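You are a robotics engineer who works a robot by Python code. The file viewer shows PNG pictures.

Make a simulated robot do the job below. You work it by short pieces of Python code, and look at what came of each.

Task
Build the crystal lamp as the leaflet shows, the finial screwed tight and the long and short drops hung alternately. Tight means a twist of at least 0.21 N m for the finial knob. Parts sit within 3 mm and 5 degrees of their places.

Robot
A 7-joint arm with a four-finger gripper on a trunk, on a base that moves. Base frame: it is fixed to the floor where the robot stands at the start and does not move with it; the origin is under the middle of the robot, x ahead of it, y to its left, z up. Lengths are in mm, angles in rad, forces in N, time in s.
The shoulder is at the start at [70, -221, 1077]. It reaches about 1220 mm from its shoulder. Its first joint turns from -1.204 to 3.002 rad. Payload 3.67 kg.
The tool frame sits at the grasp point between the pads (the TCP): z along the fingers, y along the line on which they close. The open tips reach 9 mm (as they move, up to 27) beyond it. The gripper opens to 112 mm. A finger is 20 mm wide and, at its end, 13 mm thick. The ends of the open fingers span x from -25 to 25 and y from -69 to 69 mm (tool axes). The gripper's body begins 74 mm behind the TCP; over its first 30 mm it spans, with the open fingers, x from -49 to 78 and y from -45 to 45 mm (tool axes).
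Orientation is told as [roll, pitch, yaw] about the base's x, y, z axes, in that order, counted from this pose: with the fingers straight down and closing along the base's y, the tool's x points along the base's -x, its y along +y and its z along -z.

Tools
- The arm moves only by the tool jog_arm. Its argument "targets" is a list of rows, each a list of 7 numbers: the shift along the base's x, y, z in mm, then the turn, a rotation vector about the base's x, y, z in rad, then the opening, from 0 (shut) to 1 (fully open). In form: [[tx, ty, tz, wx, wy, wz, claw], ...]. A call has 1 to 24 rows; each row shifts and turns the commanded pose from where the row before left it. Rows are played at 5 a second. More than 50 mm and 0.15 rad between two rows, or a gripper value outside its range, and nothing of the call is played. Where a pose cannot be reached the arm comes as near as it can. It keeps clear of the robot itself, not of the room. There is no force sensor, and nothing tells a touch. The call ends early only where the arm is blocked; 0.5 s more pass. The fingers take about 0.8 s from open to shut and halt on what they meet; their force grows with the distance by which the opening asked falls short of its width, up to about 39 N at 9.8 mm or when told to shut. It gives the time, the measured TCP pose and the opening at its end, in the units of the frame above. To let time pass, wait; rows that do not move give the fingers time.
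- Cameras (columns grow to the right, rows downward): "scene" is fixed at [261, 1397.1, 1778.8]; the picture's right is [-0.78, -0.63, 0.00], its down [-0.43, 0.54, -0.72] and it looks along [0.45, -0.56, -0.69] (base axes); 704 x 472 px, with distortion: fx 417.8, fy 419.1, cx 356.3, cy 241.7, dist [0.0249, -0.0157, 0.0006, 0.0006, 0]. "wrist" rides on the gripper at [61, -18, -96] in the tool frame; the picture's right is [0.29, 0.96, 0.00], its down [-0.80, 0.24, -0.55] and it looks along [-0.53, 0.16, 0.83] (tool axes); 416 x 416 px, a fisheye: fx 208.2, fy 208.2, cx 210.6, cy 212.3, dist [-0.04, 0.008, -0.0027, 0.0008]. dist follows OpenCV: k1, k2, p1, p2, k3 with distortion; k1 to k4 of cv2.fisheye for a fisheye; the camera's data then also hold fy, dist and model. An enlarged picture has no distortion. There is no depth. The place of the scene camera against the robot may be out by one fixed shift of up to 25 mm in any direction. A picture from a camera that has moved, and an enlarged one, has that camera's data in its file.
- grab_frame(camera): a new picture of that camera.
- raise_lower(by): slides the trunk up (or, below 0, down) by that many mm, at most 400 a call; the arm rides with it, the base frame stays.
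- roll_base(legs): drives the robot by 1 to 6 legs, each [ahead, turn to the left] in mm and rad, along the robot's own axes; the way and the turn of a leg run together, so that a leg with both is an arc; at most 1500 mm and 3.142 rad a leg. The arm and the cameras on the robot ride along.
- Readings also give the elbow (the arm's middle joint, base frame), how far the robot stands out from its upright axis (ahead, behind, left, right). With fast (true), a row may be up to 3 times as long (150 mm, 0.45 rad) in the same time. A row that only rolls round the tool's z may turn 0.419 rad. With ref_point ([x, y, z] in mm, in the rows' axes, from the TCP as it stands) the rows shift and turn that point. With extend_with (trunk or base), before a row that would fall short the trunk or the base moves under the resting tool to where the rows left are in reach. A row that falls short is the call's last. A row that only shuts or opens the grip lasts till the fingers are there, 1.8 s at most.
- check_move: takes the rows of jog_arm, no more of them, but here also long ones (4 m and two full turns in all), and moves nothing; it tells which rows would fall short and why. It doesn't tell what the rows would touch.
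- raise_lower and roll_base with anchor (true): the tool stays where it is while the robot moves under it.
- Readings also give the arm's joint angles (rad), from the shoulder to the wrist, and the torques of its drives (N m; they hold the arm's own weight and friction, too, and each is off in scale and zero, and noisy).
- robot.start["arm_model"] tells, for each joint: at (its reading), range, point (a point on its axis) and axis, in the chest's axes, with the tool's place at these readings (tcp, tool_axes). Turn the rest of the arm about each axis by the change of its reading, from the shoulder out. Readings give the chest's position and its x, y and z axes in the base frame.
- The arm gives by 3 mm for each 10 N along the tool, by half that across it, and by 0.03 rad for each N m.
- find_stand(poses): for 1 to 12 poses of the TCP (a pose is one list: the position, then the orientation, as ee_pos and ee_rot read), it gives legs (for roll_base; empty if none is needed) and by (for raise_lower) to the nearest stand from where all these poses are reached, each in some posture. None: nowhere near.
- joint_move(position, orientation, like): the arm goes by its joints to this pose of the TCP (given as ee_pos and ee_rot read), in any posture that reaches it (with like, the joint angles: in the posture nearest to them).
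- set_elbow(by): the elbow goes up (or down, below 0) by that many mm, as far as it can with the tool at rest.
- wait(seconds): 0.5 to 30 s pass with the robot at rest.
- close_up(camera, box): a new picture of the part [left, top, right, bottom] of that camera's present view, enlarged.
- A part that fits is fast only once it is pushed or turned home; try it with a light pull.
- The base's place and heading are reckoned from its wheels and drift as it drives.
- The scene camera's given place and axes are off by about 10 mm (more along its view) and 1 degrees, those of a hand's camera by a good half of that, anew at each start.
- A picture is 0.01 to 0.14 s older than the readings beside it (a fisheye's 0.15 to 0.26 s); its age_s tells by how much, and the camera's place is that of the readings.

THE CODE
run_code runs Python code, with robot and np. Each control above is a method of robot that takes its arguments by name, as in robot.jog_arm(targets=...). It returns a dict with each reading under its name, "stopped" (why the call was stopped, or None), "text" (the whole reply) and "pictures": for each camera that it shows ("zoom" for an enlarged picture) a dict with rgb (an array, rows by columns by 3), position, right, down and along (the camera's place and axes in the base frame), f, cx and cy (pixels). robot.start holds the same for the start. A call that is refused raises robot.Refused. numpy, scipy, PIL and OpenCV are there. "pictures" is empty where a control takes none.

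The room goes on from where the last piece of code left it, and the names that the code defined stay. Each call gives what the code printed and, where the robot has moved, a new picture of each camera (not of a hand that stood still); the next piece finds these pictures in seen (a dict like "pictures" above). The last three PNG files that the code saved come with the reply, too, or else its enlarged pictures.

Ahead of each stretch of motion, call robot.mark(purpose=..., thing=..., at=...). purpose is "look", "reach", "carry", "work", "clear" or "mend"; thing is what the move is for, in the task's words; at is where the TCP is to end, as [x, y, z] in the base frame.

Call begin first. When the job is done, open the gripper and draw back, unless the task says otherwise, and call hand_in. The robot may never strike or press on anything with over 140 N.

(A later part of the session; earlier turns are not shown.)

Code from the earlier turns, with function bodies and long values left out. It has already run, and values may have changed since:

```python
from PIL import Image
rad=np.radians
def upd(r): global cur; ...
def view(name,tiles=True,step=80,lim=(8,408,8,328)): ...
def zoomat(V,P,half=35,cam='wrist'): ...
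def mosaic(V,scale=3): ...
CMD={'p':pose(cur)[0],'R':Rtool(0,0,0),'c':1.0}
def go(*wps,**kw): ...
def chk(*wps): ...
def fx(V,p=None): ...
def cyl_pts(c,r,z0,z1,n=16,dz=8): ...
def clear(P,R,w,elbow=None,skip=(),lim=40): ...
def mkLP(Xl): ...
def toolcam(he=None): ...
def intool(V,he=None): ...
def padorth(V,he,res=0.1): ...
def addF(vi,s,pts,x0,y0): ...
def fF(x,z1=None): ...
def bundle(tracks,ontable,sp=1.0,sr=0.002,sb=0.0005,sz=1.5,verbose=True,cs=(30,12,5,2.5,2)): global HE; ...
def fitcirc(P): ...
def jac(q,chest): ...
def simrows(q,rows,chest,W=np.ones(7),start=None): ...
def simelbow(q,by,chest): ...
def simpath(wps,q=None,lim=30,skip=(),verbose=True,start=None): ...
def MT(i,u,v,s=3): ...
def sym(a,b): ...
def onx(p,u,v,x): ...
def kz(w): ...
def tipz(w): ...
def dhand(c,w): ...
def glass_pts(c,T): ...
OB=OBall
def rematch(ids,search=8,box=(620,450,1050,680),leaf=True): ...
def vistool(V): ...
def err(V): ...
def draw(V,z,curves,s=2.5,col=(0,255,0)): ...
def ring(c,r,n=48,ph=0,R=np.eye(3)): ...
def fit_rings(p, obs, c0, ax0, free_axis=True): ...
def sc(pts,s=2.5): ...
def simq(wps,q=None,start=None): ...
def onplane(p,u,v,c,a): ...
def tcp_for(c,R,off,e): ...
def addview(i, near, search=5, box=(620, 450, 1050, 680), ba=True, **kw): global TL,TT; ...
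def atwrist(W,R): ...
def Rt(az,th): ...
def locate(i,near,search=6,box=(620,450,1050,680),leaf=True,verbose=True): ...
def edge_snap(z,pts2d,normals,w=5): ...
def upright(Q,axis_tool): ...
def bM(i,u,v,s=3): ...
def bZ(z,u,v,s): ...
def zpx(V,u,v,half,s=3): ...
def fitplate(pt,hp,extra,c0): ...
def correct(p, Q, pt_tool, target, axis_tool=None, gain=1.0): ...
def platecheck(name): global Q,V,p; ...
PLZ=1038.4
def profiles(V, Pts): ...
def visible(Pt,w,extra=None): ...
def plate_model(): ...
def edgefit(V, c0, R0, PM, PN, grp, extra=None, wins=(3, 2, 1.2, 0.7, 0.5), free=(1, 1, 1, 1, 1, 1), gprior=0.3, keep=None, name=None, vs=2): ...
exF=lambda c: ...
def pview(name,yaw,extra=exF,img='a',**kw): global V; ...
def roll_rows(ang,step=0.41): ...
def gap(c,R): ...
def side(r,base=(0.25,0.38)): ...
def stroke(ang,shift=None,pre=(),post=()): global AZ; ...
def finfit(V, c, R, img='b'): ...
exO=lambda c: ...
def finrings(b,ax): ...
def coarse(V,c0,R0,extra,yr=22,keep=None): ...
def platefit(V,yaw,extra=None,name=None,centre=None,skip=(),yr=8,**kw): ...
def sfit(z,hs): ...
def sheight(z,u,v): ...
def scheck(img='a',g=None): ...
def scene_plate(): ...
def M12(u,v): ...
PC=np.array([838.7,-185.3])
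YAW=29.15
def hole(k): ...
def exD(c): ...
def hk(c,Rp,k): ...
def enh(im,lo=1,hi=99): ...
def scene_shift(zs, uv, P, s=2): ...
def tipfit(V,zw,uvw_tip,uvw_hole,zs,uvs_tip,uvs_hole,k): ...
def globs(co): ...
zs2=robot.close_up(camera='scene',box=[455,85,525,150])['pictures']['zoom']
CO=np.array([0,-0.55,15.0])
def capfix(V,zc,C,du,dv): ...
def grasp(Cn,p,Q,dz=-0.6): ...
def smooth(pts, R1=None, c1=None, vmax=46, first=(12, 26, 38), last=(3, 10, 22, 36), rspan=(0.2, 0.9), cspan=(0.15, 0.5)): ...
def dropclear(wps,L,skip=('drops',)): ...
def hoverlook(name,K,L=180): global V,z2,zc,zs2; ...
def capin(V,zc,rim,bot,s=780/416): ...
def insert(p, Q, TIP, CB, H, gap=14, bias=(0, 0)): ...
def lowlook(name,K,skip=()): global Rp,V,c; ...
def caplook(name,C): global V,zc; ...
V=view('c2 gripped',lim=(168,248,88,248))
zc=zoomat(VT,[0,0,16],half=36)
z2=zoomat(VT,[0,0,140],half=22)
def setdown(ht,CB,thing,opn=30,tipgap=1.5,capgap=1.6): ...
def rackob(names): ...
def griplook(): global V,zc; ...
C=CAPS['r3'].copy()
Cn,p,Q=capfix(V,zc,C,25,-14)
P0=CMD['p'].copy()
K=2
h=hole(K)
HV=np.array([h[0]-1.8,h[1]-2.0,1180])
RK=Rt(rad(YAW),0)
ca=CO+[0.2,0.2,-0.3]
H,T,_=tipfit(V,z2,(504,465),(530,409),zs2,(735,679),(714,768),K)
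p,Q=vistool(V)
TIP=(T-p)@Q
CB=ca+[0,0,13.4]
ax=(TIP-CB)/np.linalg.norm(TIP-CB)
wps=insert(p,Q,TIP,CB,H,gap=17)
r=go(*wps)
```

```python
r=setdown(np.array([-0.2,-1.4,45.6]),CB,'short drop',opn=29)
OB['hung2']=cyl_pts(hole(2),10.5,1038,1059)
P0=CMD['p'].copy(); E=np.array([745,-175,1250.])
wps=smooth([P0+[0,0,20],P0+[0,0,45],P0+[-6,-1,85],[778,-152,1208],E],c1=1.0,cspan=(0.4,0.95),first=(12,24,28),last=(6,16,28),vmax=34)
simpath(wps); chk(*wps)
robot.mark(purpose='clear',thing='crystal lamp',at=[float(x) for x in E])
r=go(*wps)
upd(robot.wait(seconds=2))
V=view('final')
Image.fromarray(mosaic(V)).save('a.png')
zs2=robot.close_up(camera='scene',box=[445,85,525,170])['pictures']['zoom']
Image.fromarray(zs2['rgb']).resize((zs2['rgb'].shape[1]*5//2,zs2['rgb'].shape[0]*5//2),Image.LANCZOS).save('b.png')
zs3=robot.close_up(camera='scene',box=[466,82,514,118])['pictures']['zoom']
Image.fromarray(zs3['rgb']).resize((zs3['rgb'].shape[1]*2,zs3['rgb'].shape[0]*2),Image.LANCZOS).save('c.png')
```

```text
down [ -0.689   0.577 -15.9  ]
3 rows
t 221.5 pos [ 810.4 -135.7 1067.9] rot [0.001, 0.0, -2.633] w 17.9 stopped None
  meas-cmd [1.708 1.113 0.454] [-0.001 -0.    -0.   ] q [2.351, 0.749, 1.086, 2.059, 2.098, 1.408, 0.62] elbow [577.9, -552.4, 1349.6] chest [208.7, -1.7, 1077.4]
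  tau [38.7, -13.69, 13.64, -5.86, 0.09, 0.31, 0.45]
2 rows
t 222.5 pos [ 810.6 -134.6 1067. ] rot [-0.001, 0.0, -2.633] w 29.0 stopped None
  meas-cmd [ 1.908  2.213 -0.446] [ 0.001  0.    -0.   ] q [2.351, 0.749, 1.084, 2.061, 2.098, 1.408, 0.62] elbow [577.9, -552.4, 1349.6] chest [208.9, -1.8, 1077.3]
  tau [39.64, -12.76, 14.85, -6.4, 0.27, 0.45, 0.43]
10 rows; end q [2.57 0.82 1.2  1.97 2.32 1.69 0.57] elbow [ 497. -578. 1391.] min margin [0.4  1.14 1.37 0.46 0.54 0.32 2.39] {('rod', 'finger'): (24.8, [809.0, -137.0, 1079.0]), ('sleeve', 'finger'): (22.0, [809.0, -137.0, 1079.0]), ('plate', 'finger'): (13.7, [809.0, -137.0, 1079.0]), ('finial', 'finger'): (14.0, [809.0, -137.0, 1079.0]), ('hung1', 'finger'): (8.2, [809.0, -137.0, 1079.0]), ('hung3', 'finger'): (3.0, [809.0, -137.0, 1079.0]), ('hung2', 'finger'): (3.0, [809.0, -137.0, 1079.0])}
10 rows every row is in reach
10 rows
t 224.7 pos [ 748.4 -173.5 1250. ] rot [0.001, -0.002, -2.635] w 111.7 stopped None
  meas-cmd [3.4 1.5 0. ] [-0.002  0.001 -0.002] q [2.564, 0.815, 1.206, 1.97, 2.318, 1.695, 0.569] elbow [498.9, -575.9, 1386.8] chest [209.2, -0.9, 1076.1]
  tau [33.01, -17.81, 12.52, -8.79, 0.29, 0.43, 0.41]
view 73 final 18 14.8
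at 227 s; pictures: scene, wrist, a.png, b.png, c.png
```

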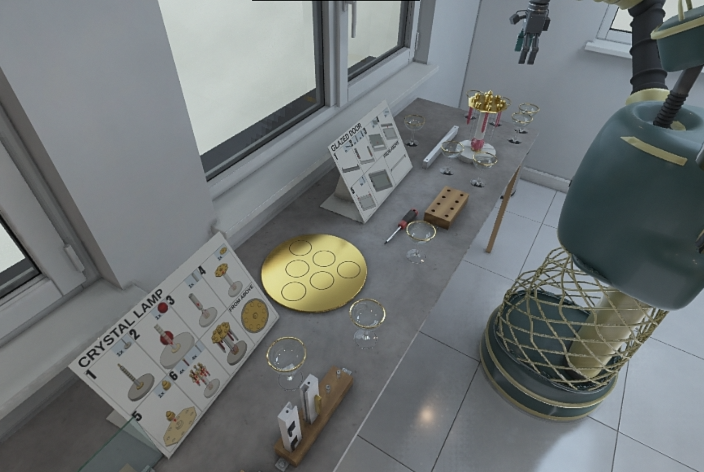

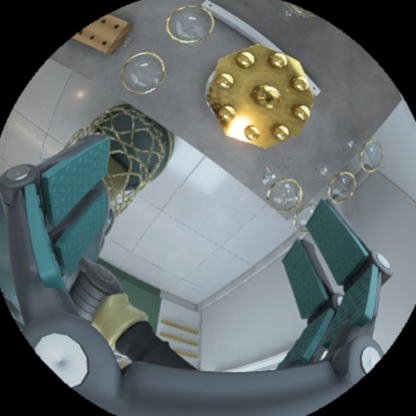

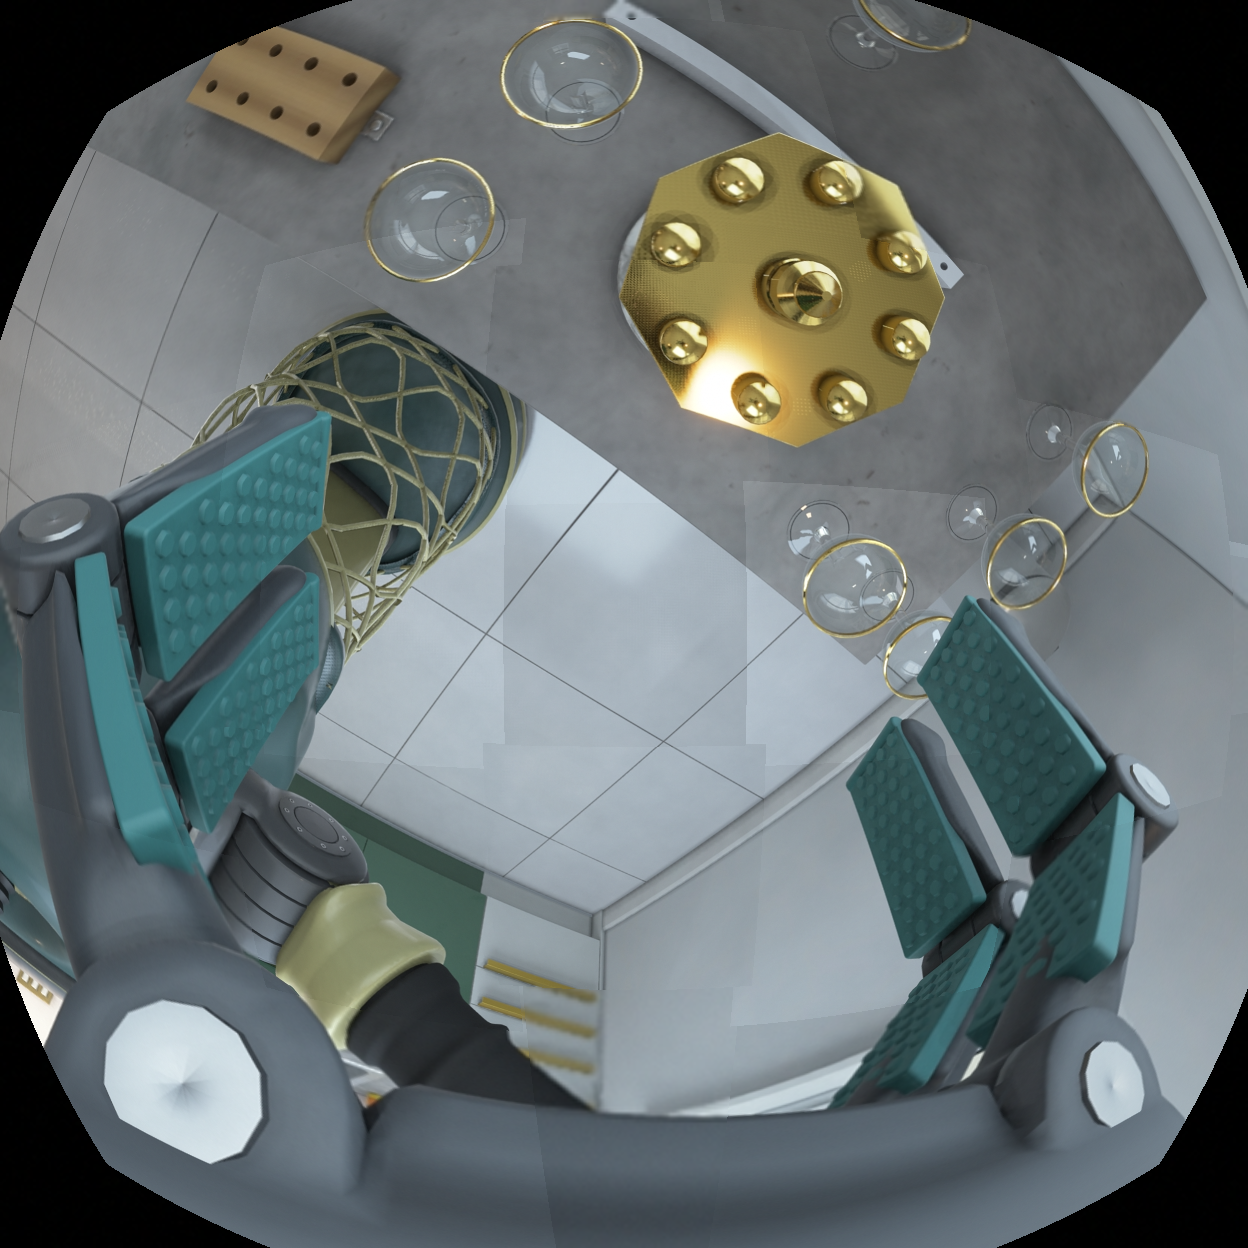

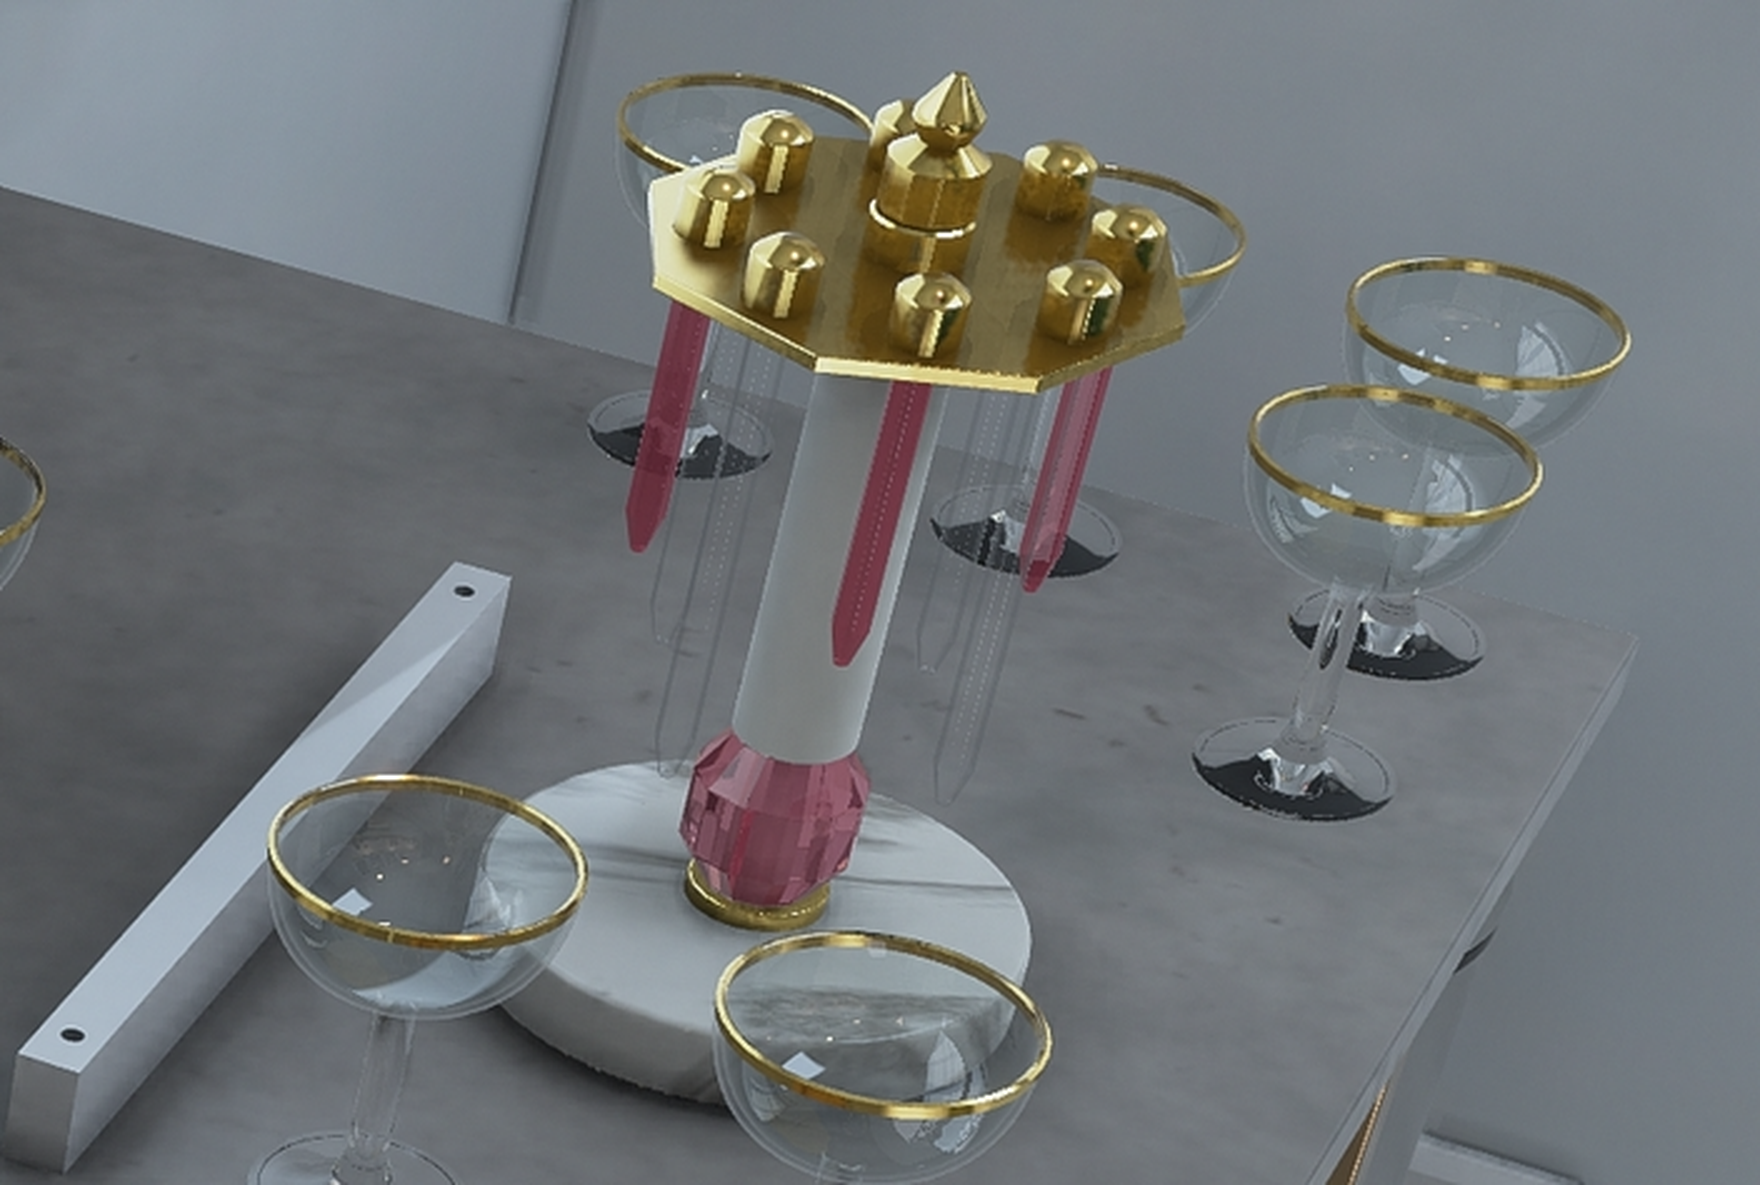

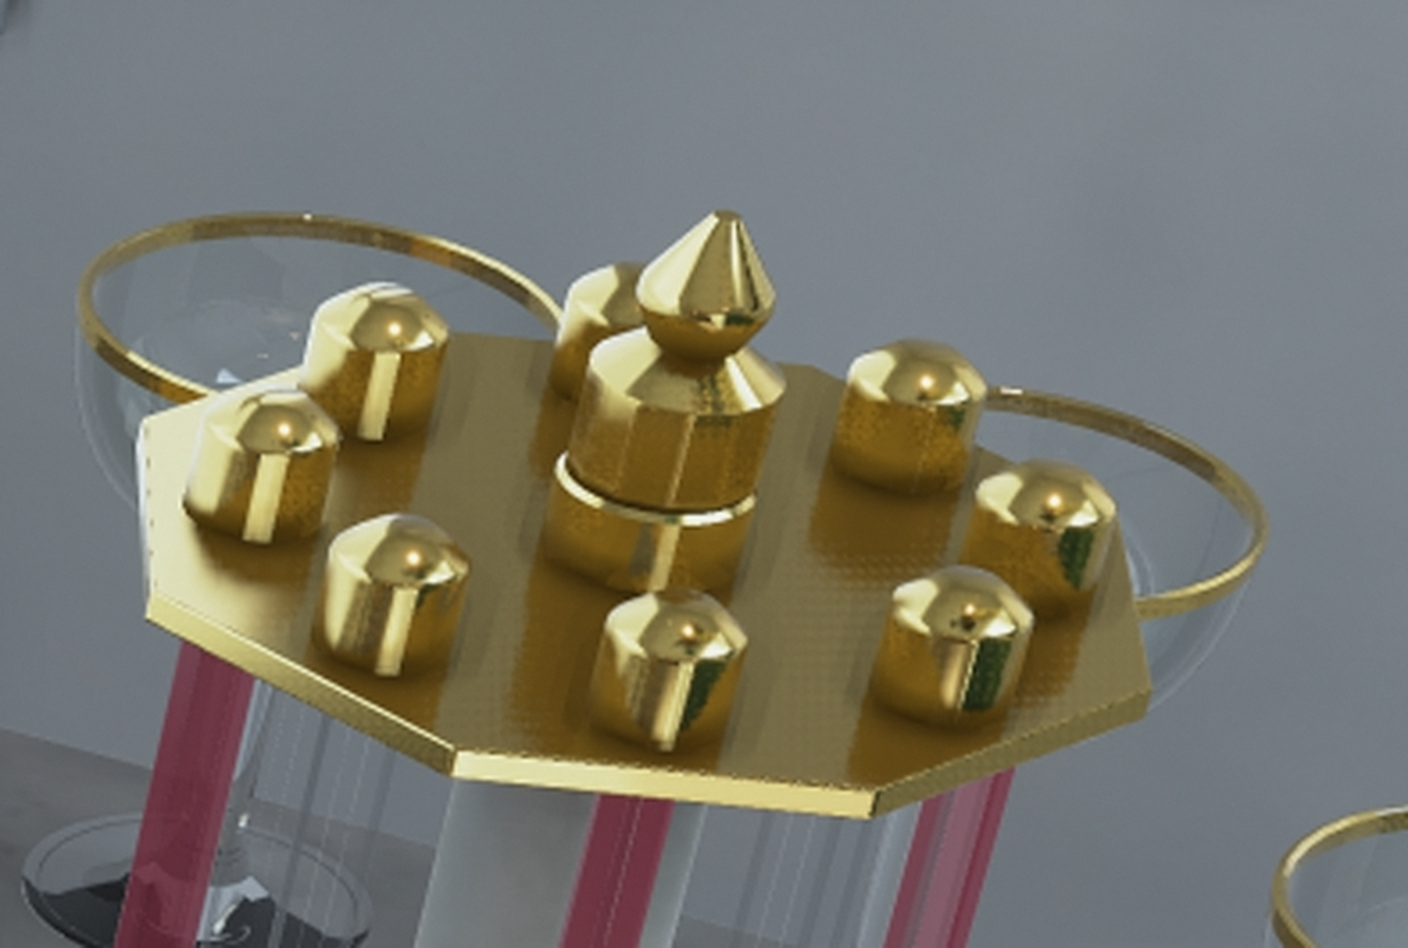

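```python
locate(73,[44,63,71,17,21]); 
zt=zoomat(dict(V,w=fx(V),tiles=V['tiles']),np.r_[PC,1050],half=58)
Image.fromarray(draw(V,zt,[ring(np.r_[hole(k),PLZ+13.4],10.25) for k in range(8)]+[ring(np.r_[PC,PLZ],80,n=8,ph=rad(YAW+22.5))])).save('a.png')
zl=robot.close_up(camera='scene',box=[60,225,290,465])['pictures']['zoom']
Image.fromarray(zl['rgb']).resize((zl['rgb'].shape[1]*5//2,zl['rgb'].shape[0]*5//2),Image.LANCZOS).save('b.png')
now=robot.grab_frame(camera='scene')['pictures']['scene']['rgb']; st=robot.start['pictures']['scene']['rgb']
Image.fromarray(np.vstack([st[60:472,40:600],now[60:472,40:600]])).resize((1120,1648),Image.LANCZOS).save('c.png')
```

```text
locate 73 n 418 inl 307 d [-1.78  0.03 -1.08] [ 0.  -2.2 -0. ] sd [0.15 0.16 0.07] [0.3 0.3 0.1]
at 227 s; pictures: a.png, b.png, c.png
```

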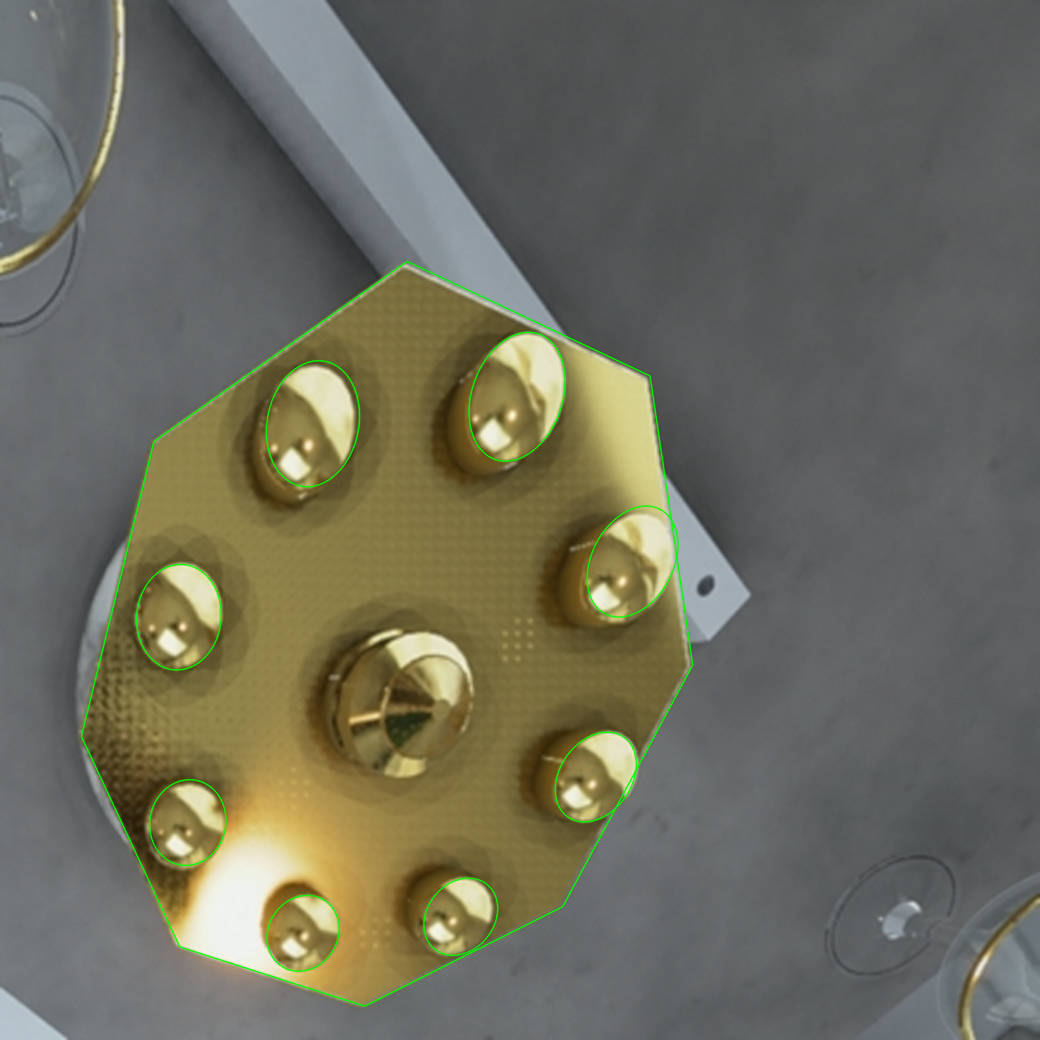

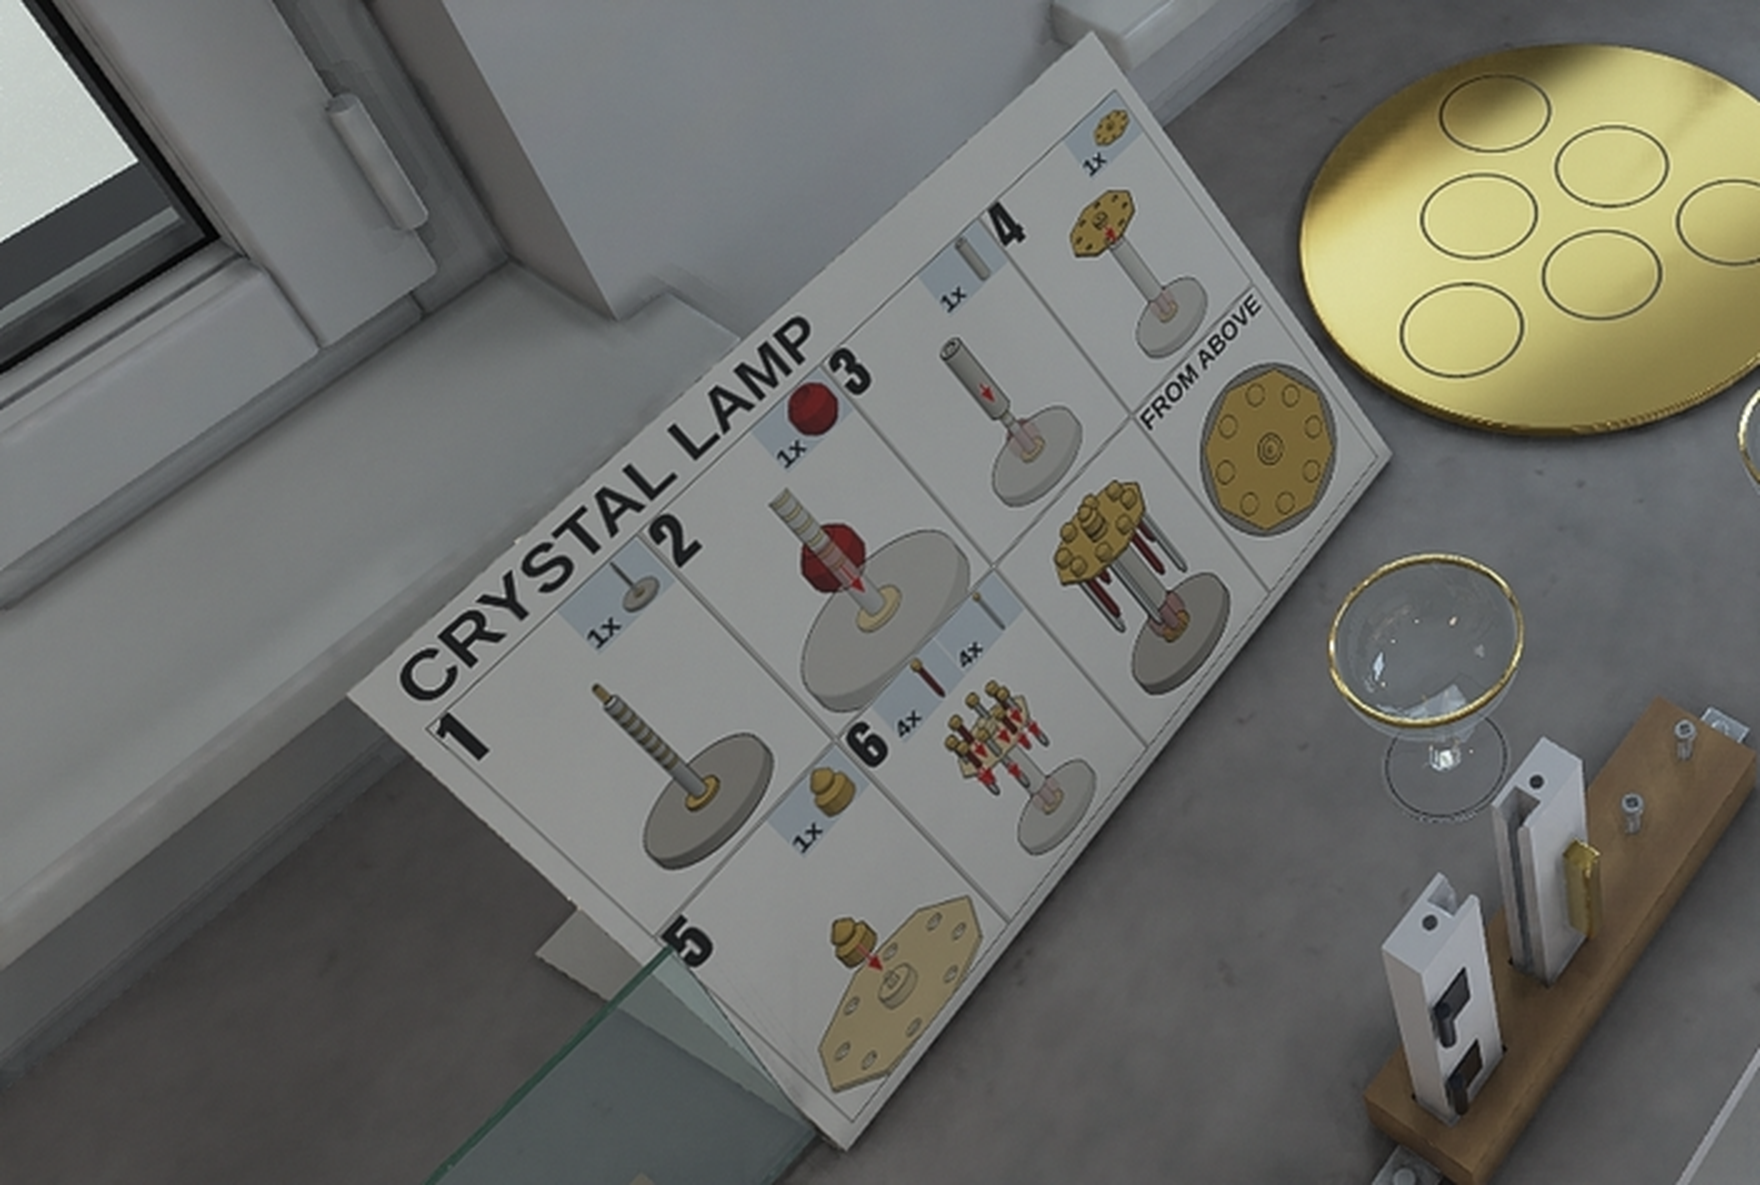

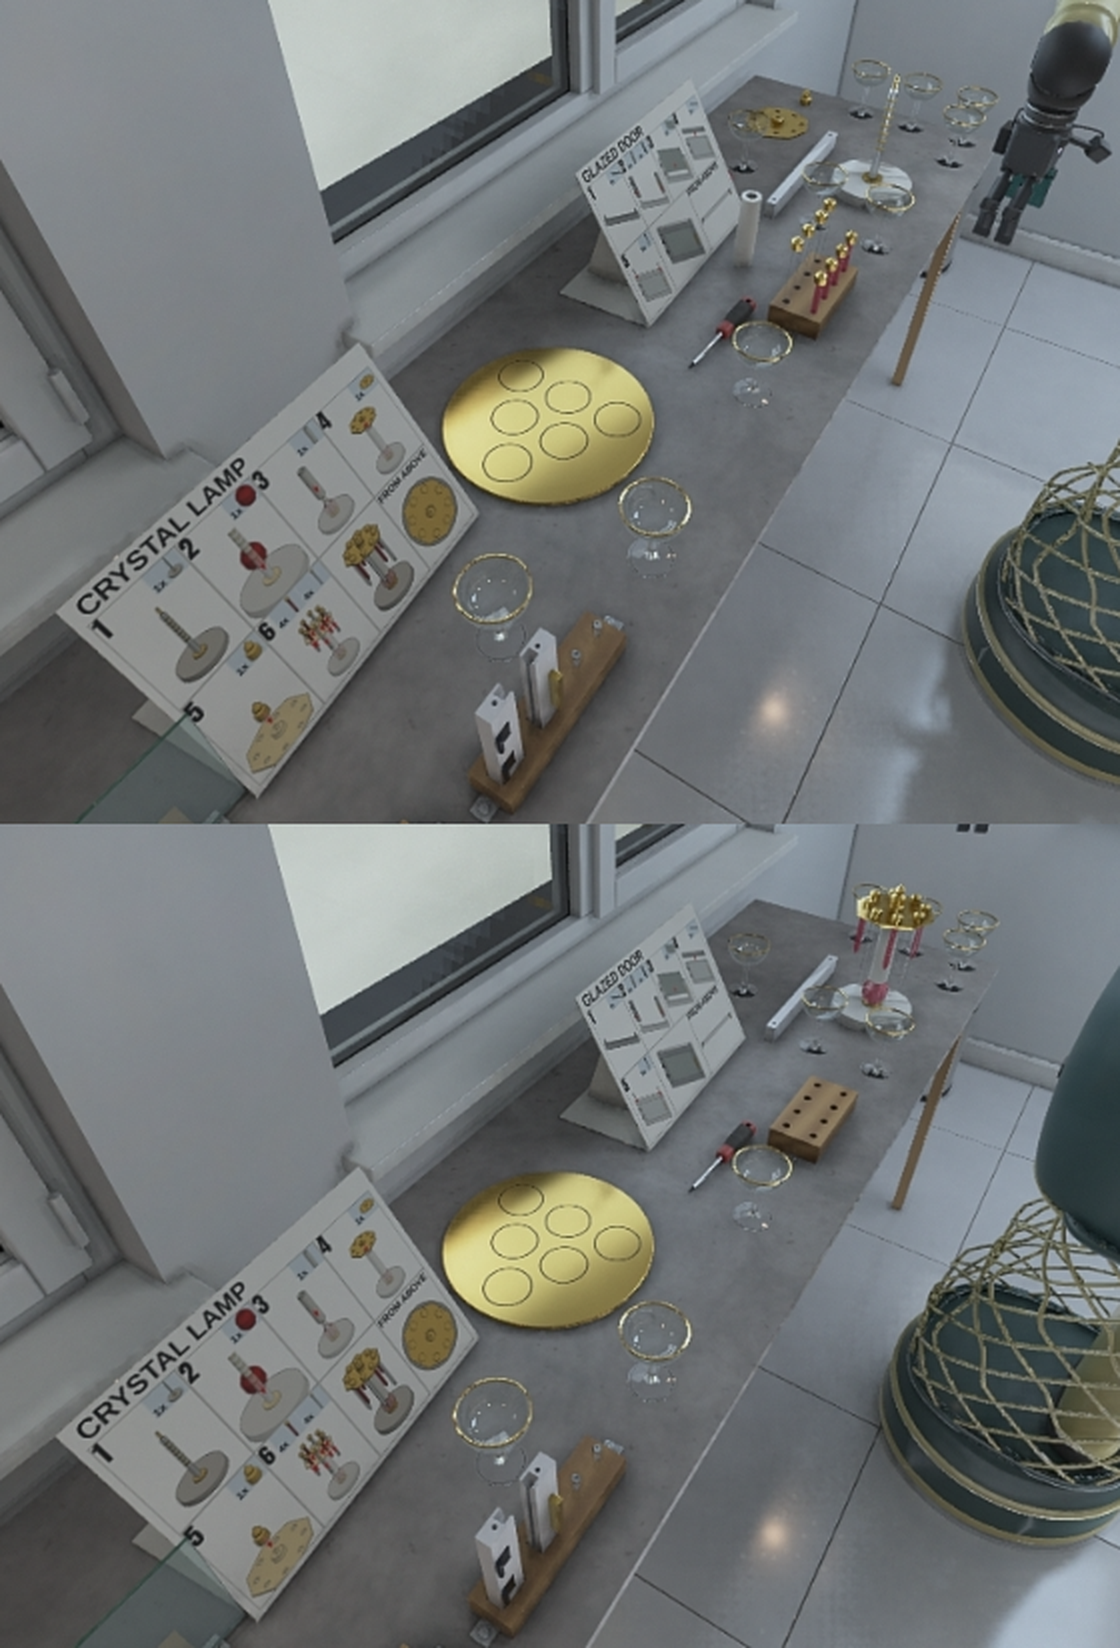

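Request:
hand_in()

```text
Handed in.
```

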